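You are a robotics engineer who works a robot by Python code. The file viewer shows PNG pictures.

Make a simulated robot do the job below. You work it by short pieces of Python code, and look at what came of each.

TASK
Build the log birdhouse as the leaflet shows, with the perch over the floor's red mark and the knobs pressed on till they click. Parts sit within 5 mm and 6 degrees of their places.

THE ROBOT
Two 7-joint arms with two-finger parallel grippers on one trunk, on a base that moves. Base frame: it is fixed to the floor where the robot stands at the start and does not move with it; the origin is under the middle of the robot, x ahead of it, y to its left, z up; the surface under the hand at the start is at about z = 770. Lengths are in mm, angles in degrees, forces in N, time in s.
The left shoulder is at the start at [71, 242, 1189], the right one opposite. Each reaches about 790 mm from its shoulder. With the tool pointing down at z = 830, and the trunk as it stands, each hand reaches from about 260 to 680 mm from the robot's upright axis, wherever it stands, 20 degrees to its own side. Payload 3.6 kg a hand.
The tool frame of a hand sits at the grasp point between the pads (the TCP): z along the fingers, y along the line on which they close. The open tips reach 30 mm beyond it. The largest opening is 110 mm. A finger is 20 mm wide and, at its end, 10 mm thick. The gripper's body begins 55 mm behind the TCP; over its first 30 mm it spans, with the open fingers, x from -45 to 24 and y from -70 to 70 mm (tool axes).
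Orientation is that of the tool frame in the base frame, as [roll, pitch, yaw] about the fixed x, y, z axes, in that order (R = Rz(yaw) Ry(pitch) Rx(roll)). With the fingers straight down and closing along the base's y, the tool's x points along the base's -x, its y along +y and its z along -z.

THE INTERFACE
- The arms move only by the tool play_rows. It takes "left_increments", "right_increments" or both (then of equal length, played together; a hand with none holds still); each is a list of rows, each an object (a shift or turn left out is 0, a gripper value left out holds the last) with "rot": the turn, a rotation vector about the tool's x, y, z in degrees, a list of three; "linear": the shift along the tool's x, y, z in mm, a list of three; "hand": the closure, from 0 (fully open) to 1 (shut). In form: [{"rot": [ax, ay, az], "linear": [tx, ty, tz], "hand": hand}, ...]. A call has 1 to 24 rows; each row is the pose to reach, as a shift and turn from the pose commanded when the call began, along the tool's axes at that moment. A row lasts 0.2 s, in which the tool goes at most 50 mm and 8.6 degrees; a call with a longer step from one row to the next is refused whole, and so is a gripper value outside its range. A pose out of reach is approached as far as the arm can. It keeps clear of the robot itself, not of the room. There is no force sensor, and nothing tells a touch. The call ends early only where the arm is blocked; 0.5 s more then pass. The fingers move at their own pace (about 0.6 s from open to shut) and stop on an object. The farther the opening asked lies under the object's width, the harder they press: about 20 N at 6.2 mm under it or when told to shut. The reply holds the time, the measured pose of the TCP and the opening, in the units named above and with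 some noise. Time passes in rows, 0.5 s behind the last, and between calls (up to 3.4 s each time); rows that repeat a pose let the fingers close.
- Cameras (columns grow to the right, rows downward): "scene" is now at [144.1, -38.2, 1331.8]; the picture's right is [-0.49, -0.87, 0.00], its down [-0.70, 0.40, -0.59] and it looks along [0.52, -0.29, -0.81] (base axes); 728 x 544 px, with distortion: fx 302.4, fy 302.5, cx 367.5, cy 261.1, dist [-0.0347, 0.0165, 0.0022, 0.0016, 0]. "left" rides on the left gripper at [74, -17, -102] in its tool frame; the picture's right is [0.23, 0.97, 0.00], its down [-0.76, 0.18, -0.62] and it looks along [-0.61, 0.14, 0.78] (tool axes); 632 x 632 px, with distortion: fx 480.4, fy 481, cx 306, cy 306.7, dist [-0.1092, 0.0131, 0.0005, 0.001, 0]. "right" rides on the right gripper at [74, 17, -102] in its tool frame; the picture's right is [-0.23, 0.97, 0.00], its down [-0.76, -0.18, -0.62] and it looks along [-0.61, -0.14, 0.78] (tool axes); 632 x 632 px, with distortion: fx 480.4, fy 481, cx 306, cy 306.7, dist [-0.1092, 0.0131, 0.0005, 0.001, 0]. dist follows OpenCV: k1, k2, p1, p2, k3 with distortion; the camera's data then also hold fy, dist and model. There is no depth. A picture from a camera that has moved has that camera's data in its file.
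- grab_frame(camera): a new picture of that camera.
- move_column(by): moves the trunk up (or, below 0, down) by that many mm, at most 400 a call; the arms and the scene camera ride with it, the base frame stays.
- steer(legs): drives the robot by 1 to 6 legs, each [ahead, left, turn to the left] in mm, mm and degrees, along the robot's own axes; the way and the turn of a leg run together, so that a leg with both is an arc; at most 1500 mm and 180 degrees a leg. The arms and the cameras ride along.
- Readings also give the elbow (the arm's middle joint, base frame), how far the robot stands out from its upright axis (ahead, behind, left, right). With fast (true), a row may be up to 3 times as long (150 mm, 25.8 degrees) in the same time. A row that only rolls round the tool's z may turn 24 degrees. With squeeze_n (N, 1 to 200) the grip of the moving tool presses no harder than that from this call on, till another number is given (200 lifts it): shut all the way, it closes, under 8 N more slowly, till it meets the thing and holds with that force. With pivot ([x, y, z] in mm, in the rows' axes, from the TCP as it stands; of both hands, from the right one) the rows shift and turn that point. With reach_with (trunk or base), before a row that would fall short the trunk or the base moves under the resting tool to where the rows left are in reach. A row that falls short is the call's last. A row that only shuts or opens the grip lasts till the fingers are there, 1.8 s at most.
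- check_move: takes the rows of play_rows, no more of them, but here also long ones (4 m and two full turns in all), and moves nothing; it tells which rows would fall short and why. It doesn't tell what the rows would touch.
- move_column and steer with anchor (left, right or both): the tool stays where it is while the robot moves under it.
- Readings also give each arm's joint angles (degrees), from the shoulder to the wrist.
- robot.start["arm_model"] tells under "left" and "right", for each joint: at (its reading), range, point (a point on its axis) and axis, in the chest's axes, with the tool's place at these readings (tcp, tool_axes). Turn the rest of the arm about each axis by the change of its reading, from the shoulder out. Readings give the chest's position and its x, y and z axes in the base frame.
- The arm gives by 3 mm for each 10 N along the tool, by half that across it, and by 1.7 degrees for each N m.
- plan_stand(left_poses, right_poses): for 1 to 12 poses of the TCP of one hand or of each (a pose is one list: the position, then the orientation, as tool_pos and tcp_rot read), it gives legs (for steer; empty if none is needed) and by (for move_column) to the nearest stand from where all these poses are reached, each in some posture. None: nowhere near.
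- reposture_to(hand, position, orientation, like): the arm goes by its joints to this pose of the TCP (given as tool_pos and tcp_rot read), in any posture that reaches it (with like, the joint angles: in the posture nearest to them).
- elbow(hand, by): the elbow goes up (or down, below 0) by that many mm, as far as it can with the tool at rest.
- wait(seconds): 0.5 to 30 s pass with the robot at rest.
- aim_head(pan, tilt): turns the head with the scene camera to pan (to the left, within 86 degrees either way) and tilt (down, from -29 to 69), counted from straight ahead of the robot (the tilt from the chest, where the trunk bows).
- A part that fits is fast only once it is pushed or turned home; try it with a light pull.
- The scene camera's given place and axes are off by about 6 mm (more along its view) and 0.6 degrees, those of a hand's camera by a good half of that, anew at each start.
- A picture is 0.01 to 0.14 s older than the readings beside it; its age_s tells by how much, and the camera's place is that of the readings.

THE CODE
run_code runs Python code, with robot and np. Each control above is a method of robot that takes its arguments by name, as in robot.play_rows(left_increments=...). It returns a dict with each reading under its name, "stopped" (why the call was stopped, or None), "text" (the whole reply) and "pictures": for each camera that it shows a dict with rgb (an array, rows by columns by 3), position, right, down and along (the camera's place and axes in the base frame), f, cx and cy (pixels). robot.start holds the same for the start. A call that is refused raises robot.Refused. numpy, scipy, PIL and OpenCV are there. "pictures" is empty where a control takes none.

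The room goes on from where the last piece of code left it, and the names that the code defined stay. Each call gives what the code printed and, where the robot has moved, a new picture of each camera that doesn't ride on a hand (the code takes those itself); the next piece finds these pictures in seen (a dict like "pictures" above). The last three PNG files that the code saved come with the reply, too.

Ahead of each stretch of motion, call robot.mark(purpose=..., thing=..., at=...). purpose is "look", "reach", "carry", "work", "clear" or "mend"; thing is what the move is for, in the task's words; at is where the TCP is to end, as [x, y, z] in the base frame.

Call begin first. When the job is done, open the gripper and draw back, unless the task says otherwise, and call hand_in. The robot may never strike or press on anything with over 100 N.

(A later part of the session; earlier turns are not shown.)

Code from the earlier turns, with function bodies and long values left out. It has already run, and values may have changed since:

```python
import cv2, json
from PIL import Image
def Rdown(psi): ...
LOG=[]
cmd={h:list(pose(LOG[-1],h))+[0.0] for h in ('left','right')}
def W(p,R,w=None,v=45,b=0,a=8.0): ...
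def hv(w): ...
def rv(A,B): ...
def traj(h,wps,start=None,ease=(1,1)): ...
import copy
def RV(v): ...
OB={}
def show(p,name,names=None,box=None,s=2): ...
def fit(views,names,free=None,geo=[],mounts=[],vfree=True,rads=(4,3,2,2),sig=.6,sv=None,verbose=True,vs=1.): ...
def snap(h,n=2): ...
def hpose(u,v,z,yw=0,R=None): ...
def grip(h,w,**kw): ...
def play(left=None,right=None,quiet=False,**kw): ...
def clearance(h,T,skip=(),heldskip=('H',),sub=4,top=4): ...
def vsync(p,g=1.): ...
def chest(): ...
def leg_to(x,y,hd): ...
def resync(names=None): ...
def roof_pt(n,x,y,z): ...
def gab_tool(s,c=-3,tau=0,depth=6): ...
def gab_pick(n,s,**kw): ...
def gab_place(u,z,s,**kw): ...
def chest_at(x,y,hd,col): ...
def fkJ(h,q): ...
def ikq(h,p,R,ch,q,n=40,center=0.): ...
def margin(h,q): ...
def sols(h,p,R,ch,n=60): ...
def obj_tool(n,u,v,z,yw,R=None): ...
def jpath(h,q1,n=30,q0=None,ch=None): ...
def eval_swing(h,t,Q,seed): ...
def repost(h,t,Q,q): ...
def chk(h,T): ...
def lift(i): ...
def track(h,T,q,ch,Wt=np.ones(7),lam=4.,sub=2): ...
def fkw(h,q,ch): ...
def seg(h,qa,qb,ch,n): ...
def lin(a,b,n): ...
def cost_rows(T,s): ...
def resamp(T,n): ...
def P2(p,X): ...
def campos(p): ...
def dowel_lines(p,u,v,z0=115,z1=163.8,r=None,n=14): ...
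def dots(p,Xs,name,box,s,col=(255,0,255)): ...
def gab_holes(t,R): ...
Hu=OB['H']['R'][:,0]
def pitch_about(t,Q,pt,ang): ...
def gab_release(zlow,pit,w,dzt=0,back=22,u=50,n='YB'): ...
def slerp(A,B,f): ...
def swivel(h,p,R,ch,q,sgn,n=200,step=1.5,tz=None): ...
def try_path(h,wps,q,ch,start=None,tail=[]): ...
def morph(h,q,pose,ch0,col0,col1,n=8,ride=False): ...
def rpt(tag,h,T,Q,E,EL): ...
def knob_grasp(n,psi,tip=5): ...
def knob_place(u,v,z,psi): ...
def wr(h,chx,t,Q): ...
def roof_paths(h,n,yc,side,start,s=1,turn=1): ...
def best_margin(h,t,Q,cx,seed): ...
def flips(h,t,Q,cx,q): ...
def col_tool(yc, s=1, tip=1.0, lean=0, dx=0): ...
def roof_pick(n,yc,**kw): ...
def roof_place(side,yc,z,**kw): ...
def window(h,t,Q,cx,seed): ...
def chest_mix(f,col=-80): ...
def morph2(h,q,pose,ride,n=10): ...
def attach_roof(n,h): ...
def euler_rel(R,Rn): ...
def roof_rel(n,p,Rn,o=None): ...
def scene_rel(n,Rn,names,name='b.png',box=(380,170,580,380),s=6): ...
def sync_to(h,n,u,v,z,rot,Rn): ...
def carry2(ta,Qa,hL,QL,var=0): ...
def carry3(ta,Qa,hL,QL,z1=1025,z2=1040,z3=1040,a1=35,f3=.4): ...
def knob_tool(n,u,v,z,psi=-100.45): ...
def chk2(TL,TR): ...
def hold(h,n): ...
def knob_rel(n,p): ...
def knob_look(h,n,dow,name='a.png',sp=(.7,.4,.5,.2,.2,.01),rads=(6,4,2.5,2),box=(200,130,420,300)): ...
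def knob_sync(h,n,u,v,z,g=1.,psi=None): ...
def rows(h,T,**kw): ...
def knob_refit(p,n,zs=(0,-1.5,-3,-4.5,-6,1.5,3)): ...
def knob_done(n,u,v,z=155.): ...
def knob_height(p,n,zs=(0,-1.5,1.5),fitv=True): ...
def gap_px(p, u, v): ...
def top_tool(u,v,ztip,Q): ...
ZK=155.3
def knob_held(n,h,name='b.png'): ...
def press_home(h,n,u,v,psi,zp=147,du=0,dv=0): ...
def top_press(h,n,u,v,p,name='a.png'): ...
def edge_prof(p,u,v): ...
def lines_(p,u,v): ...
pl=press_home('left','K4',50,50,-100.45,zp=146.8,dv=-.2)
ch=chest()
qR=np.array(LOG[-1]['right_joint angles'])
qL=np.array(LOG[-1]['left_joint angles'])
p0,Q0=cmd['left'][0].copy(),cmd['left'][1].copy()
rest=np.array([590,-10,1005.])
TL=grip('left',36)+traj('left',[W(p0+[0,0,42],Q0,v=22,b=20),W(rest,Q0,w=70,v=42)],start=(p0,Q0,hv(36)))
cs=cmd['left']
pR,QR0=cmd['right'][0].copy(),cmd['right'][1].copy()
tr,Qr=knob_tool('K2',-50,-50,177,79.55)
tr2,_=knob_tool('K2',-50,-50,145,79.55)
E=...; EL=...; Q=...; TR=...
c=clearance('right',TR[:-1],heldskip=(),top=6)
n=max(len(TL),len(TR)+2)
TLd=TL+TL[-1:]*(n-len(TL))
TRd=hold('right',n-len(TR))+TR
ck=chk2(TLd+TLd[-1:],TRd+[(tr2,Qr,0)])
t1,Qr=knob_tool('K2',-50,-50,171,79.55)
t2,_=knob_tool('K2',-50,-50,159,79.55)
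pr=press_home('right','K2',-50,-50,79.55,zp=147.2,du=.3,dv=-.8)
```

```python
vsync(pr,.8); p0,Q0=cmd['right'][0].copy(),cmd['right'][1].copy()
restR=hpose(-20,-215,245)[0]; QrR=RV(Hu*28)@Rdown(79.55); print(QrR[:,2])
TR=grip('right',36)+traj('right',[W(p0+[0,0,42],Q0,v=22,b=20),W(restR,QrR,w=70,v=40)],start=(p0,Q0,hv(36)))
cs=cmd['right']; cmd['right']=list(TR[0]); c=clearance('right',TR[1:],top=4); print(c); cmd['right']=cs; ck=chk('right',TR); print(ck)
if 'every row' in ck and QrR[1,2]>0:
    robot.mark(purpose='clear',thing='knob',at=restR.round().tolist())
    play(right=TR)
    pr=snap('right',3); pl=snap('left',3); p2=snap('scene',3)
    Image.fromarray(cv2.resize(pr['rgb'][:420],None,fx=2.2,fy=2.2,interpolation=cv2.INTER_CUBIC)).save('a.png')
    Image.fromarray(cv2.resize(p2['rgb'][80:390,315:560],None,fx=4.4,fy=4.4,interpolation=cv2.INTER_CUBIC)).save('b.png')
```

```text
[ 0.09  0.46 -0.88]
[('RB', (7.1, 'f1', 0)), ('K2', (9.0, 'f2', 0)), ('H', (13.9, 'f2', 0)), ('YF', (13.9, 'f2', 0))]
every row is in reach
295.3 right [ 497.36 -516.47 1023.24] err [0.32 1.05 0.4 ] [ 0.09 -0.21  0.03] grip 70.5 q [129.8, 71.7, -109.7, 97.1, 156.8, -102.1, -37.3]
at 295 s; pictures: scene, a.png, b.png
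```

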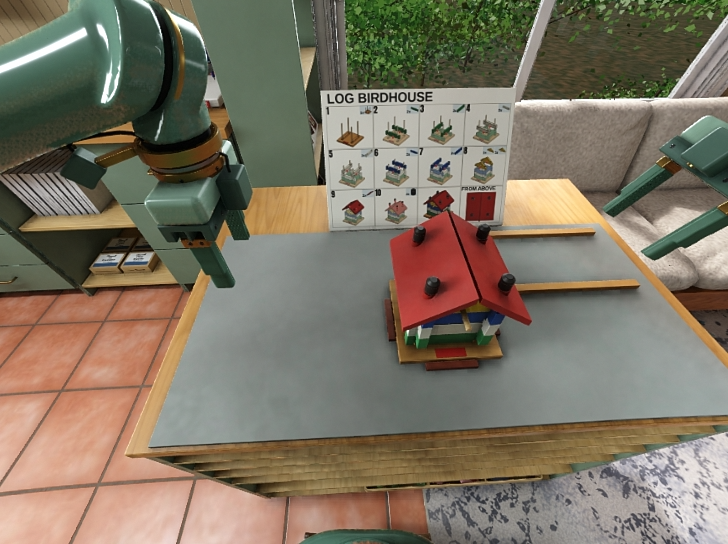

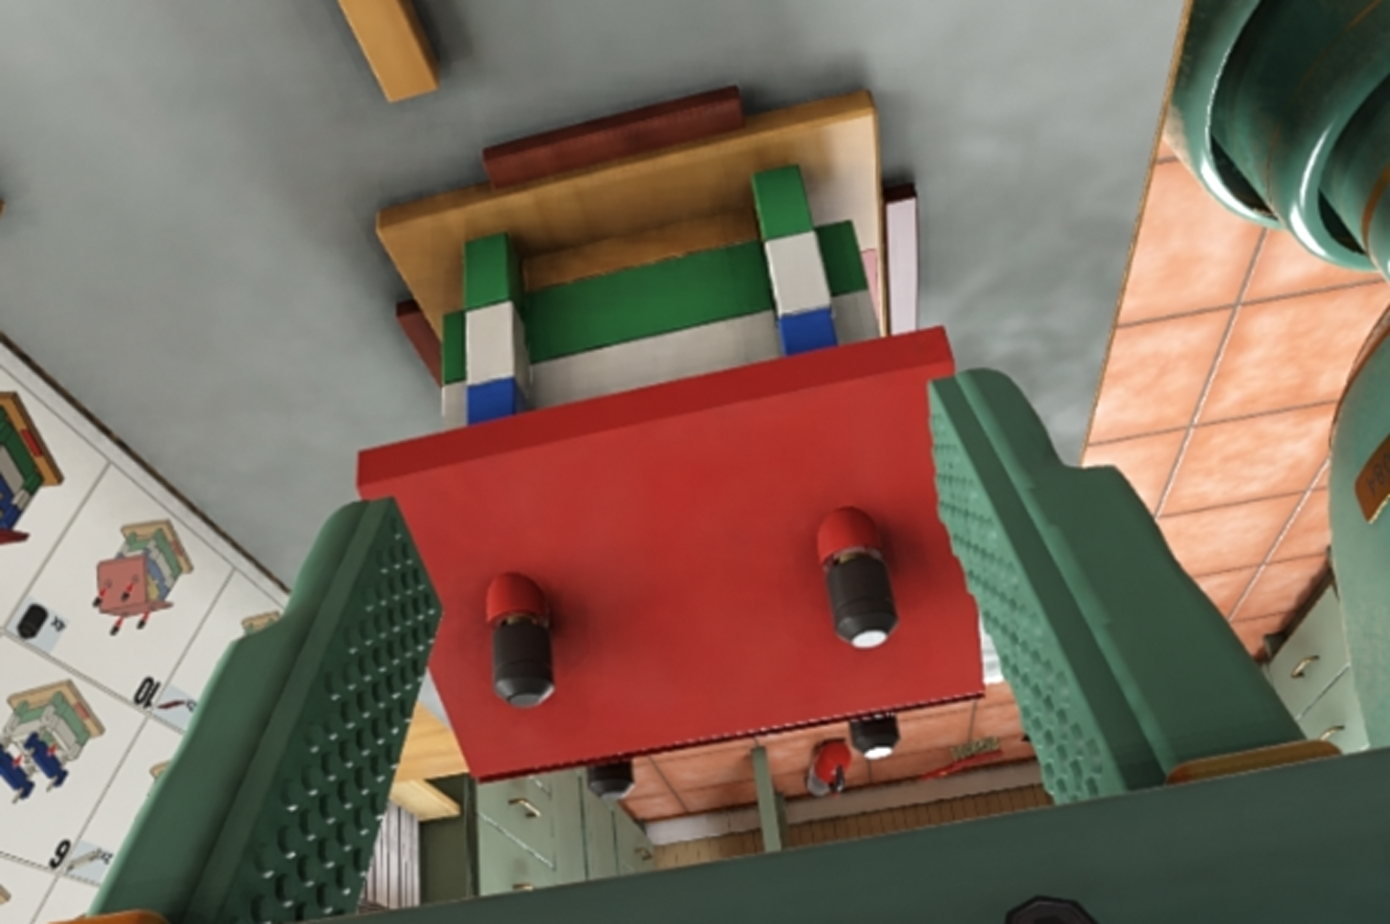

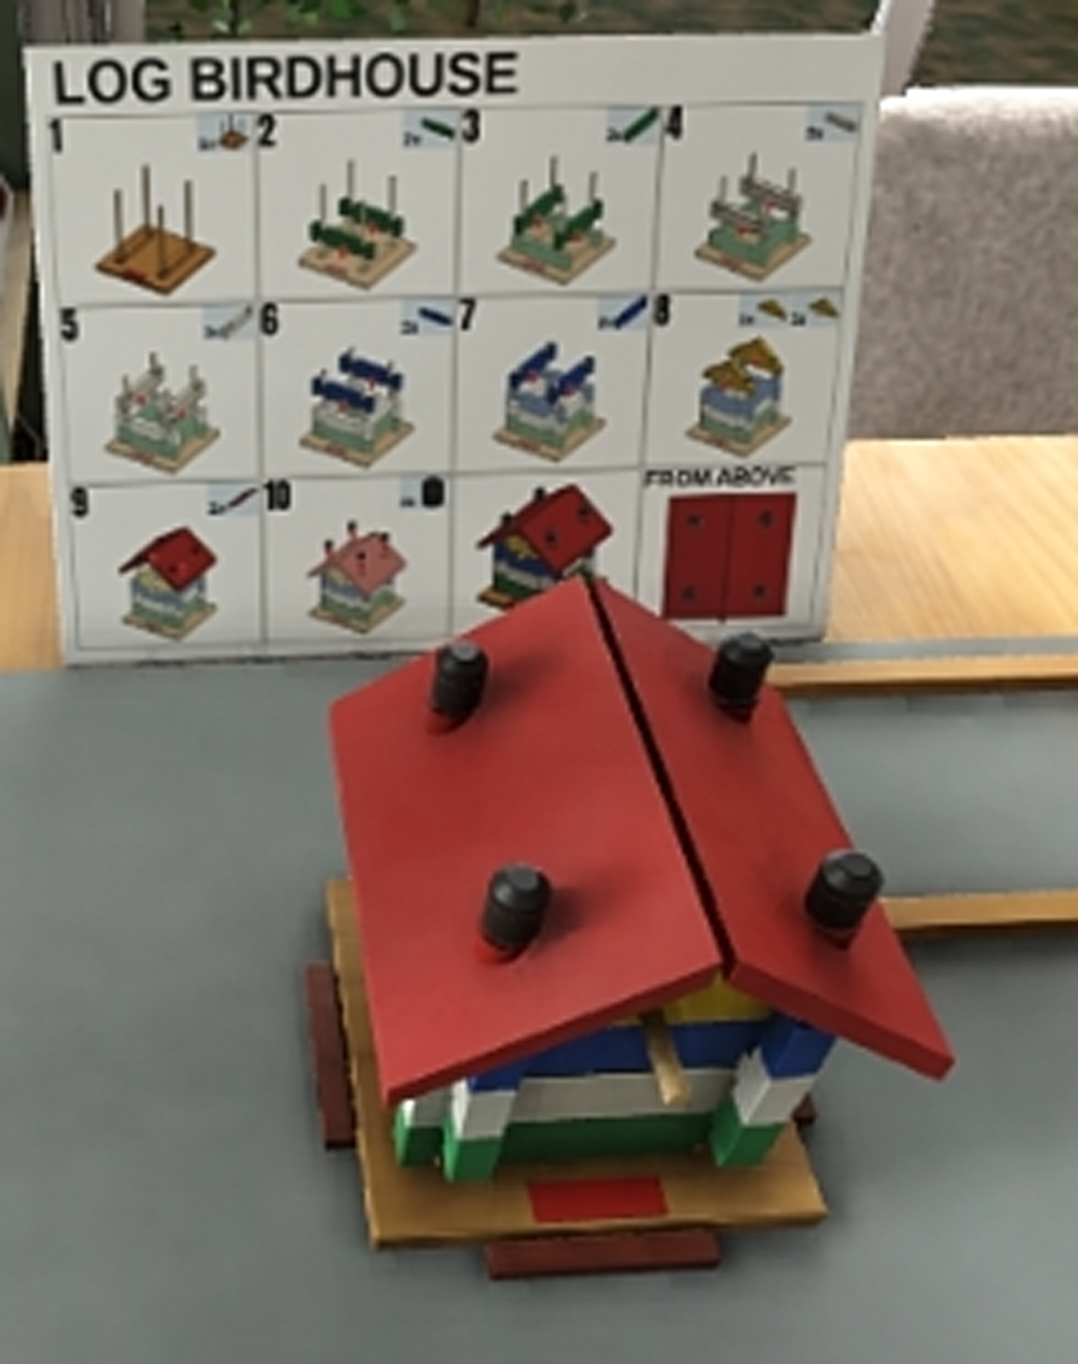

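```python
BUILT=[k for k,o in OB.items() if o.get('built')]
for p_ in (pr,p2): p_['objs']=dict(OB); fit([p_],['H','G1','G2','G3','G4','W1','W2','W3','W4','B1','B2','RA','RB','T1','T2'],free=[],rads=(5,3,2),verbose=2,vs=2)
def final_rel(n,views,sp):
    o=copy.deepcopy(OB[n]); o['mode']='free'; o['t0']=o['t'].copy(); o['R0']=o['R'].copy(); o['sp']=list(sp); vs=[]
    for p_ in views: q=dict(p_); q['objs']=dict(p_['objs']); q['objs'][n]=o; vs.append(q)
    try: fit(vs,[n],vfree=False,rads=(3,2,1.5),verbose=0)
    except Exception as e: print(n,'not visible'); return
    Hr=OB['H']['R']; print(n,'at',(Hr.T@(o['t']-OB['H']['t'])).round(1),'off',(Hr.T@(o['t']-OB[n]['t'])).round(1),'turn',round(float(np.degrees(np.linalg.norm(rv(OB[n]['R'],o['R'])))),1))
for n in ('K1','K2','K3','K4'): final_rel(n,[pr,p2],(1.5,1.5,3,3,3,.01))
for n in ('RA','RB','YF','B1','W2','W3','G2','G4','G1','W1'): final_rel(n,[pr,p2],(2,2,2,2,2,2))
print('floor',OB['H']['t'],'grips',LOG[-1]['left_grip_width'],LOG[-1]['right_grip_width'])
o1=show(pr,None,box=(200,215,430,375),s=5.5); Image.fromarray(o1).save('a.png')
Image.fromarray(cv2.resize(pr['rgb'][215:375,200:430][::-1,::-1],None,fx=5.5,fy=5.5,interpolation=cv2.INTER_CUBIC)).save('b.png')
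```

```text
n 453 med|r| 0.63 in 0.55
right 295.3 [-0.57 -0.28  1.53 -0.21 -0.01 -0.08] [0.63 0.49 0.49 0.1  0.08 0.1 ]
n 463 med|r| 0.25 in 0.89
scene 295.3 [ 0.6  -0.21 -0.04  0.05  0.   -0.11] [1.04 1.17 1.27 0.12 0.13 0.12]
K1 at [ 49.6 -49.8 155.7] off [-0.4  0.2  0.4] turn 0.8
K2 at [-50.  -50.  155.7] off [ 0.  -0.   0.4] turn 0.8
K3 at [-50.1  49.8 155.4] off [-0.1 -0.2  0.1] turn 0.2
K4 at [ 49.7  49.9 155.4] off [-0.3 -0.1  0.1] turn 1.0
RA at [ -0.   51.5 145.4] off [-0.2  0.3 -0.1] turn 0.2
RB at [  0.3 -51.5 145. ] off [ 0.3 -0.3 -0.4] turn 0.3
YF at [-50.4   0.2 107.7] off [-0.4  0.2 -0.3] turn 0.2
B1 at [-50.3   0.3  75.7] off [-0.3  0.3 -0.3] turn 0.5
W2 at [-50.1  -0.3  44.4] off [-0.1 -0.3  0.4] turn 0.9
W3 at [ -0.1 -49.6  60.5] off [-0.1  0.4  0.5] turn 0.3
G2 at [-50.3   0.   12.6] off [-0.3  0.   0.6] turn 0.7
G4 at [ -0.7 -50.   28.4] off [-0.7  0.   0.4] turn 0.7
G1 at [50.1 -0.  12. ] off [ 0.1 -0.  -0. ] turn 0.5
W1 at [49.8 -0.  44.3] off [-0.2 -0.   0.3] turn 1.1
floor [ 555.7  -309.72    0.  ] grips 70.1 70.5
at 295 s; pictures: a.png, b.png
```

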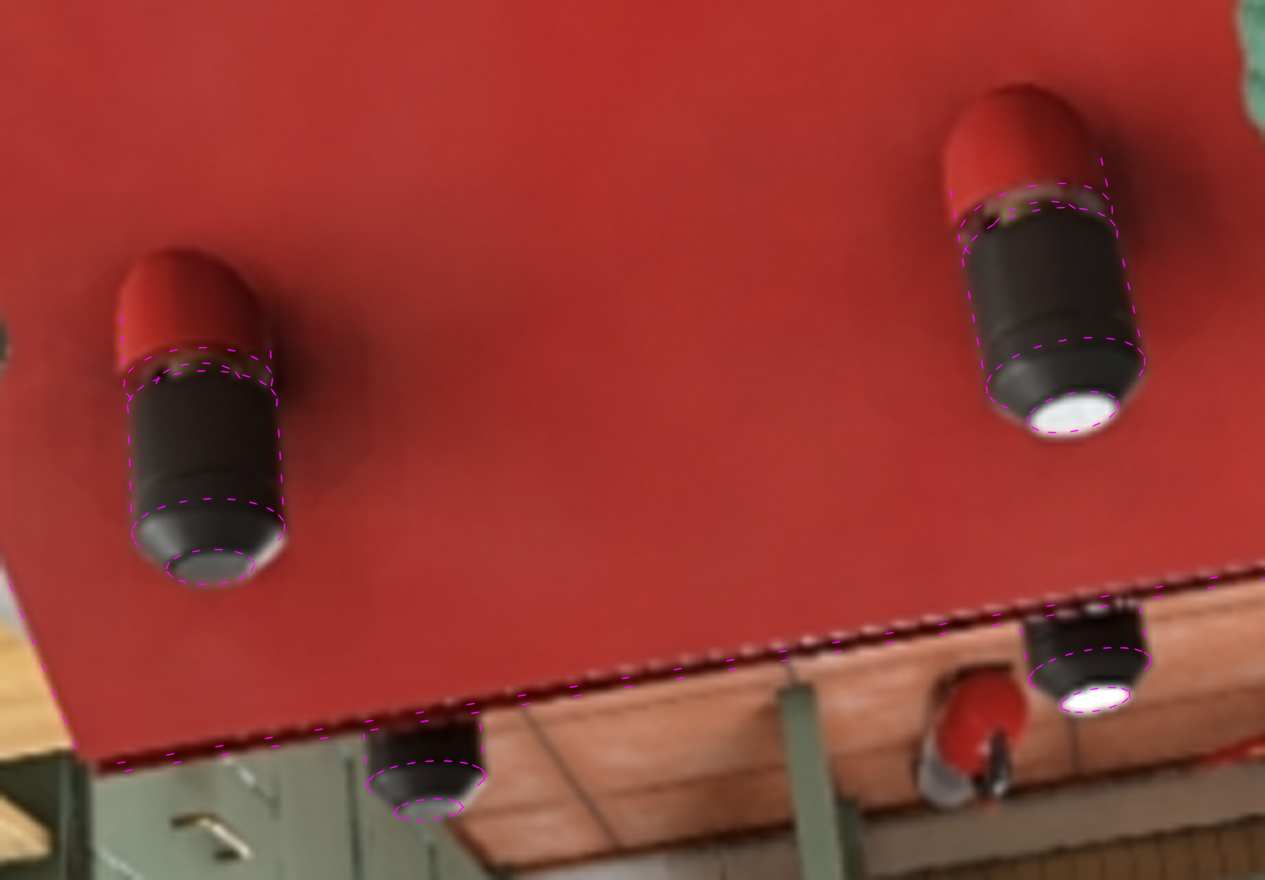

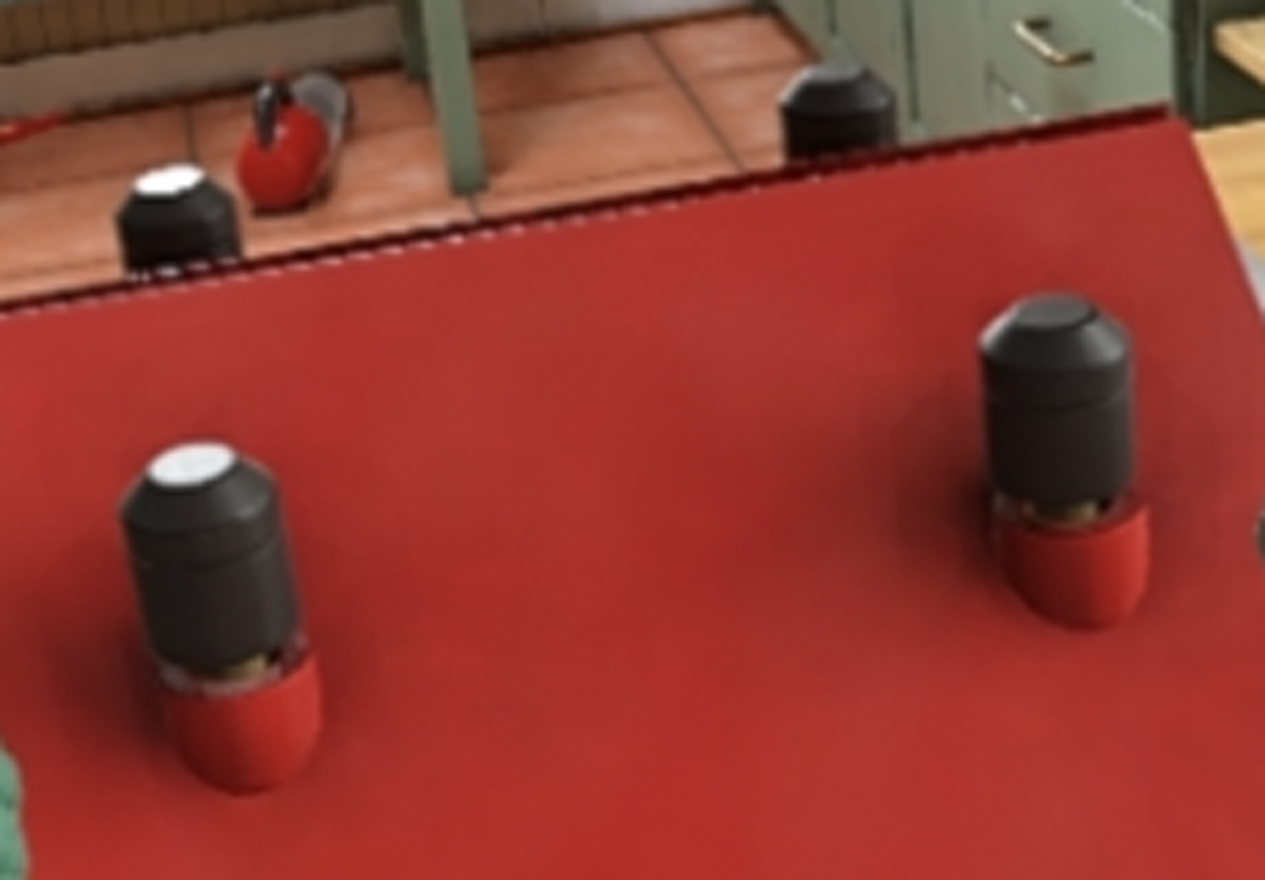

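Request:
hand_in()

```text
Handed in.
```

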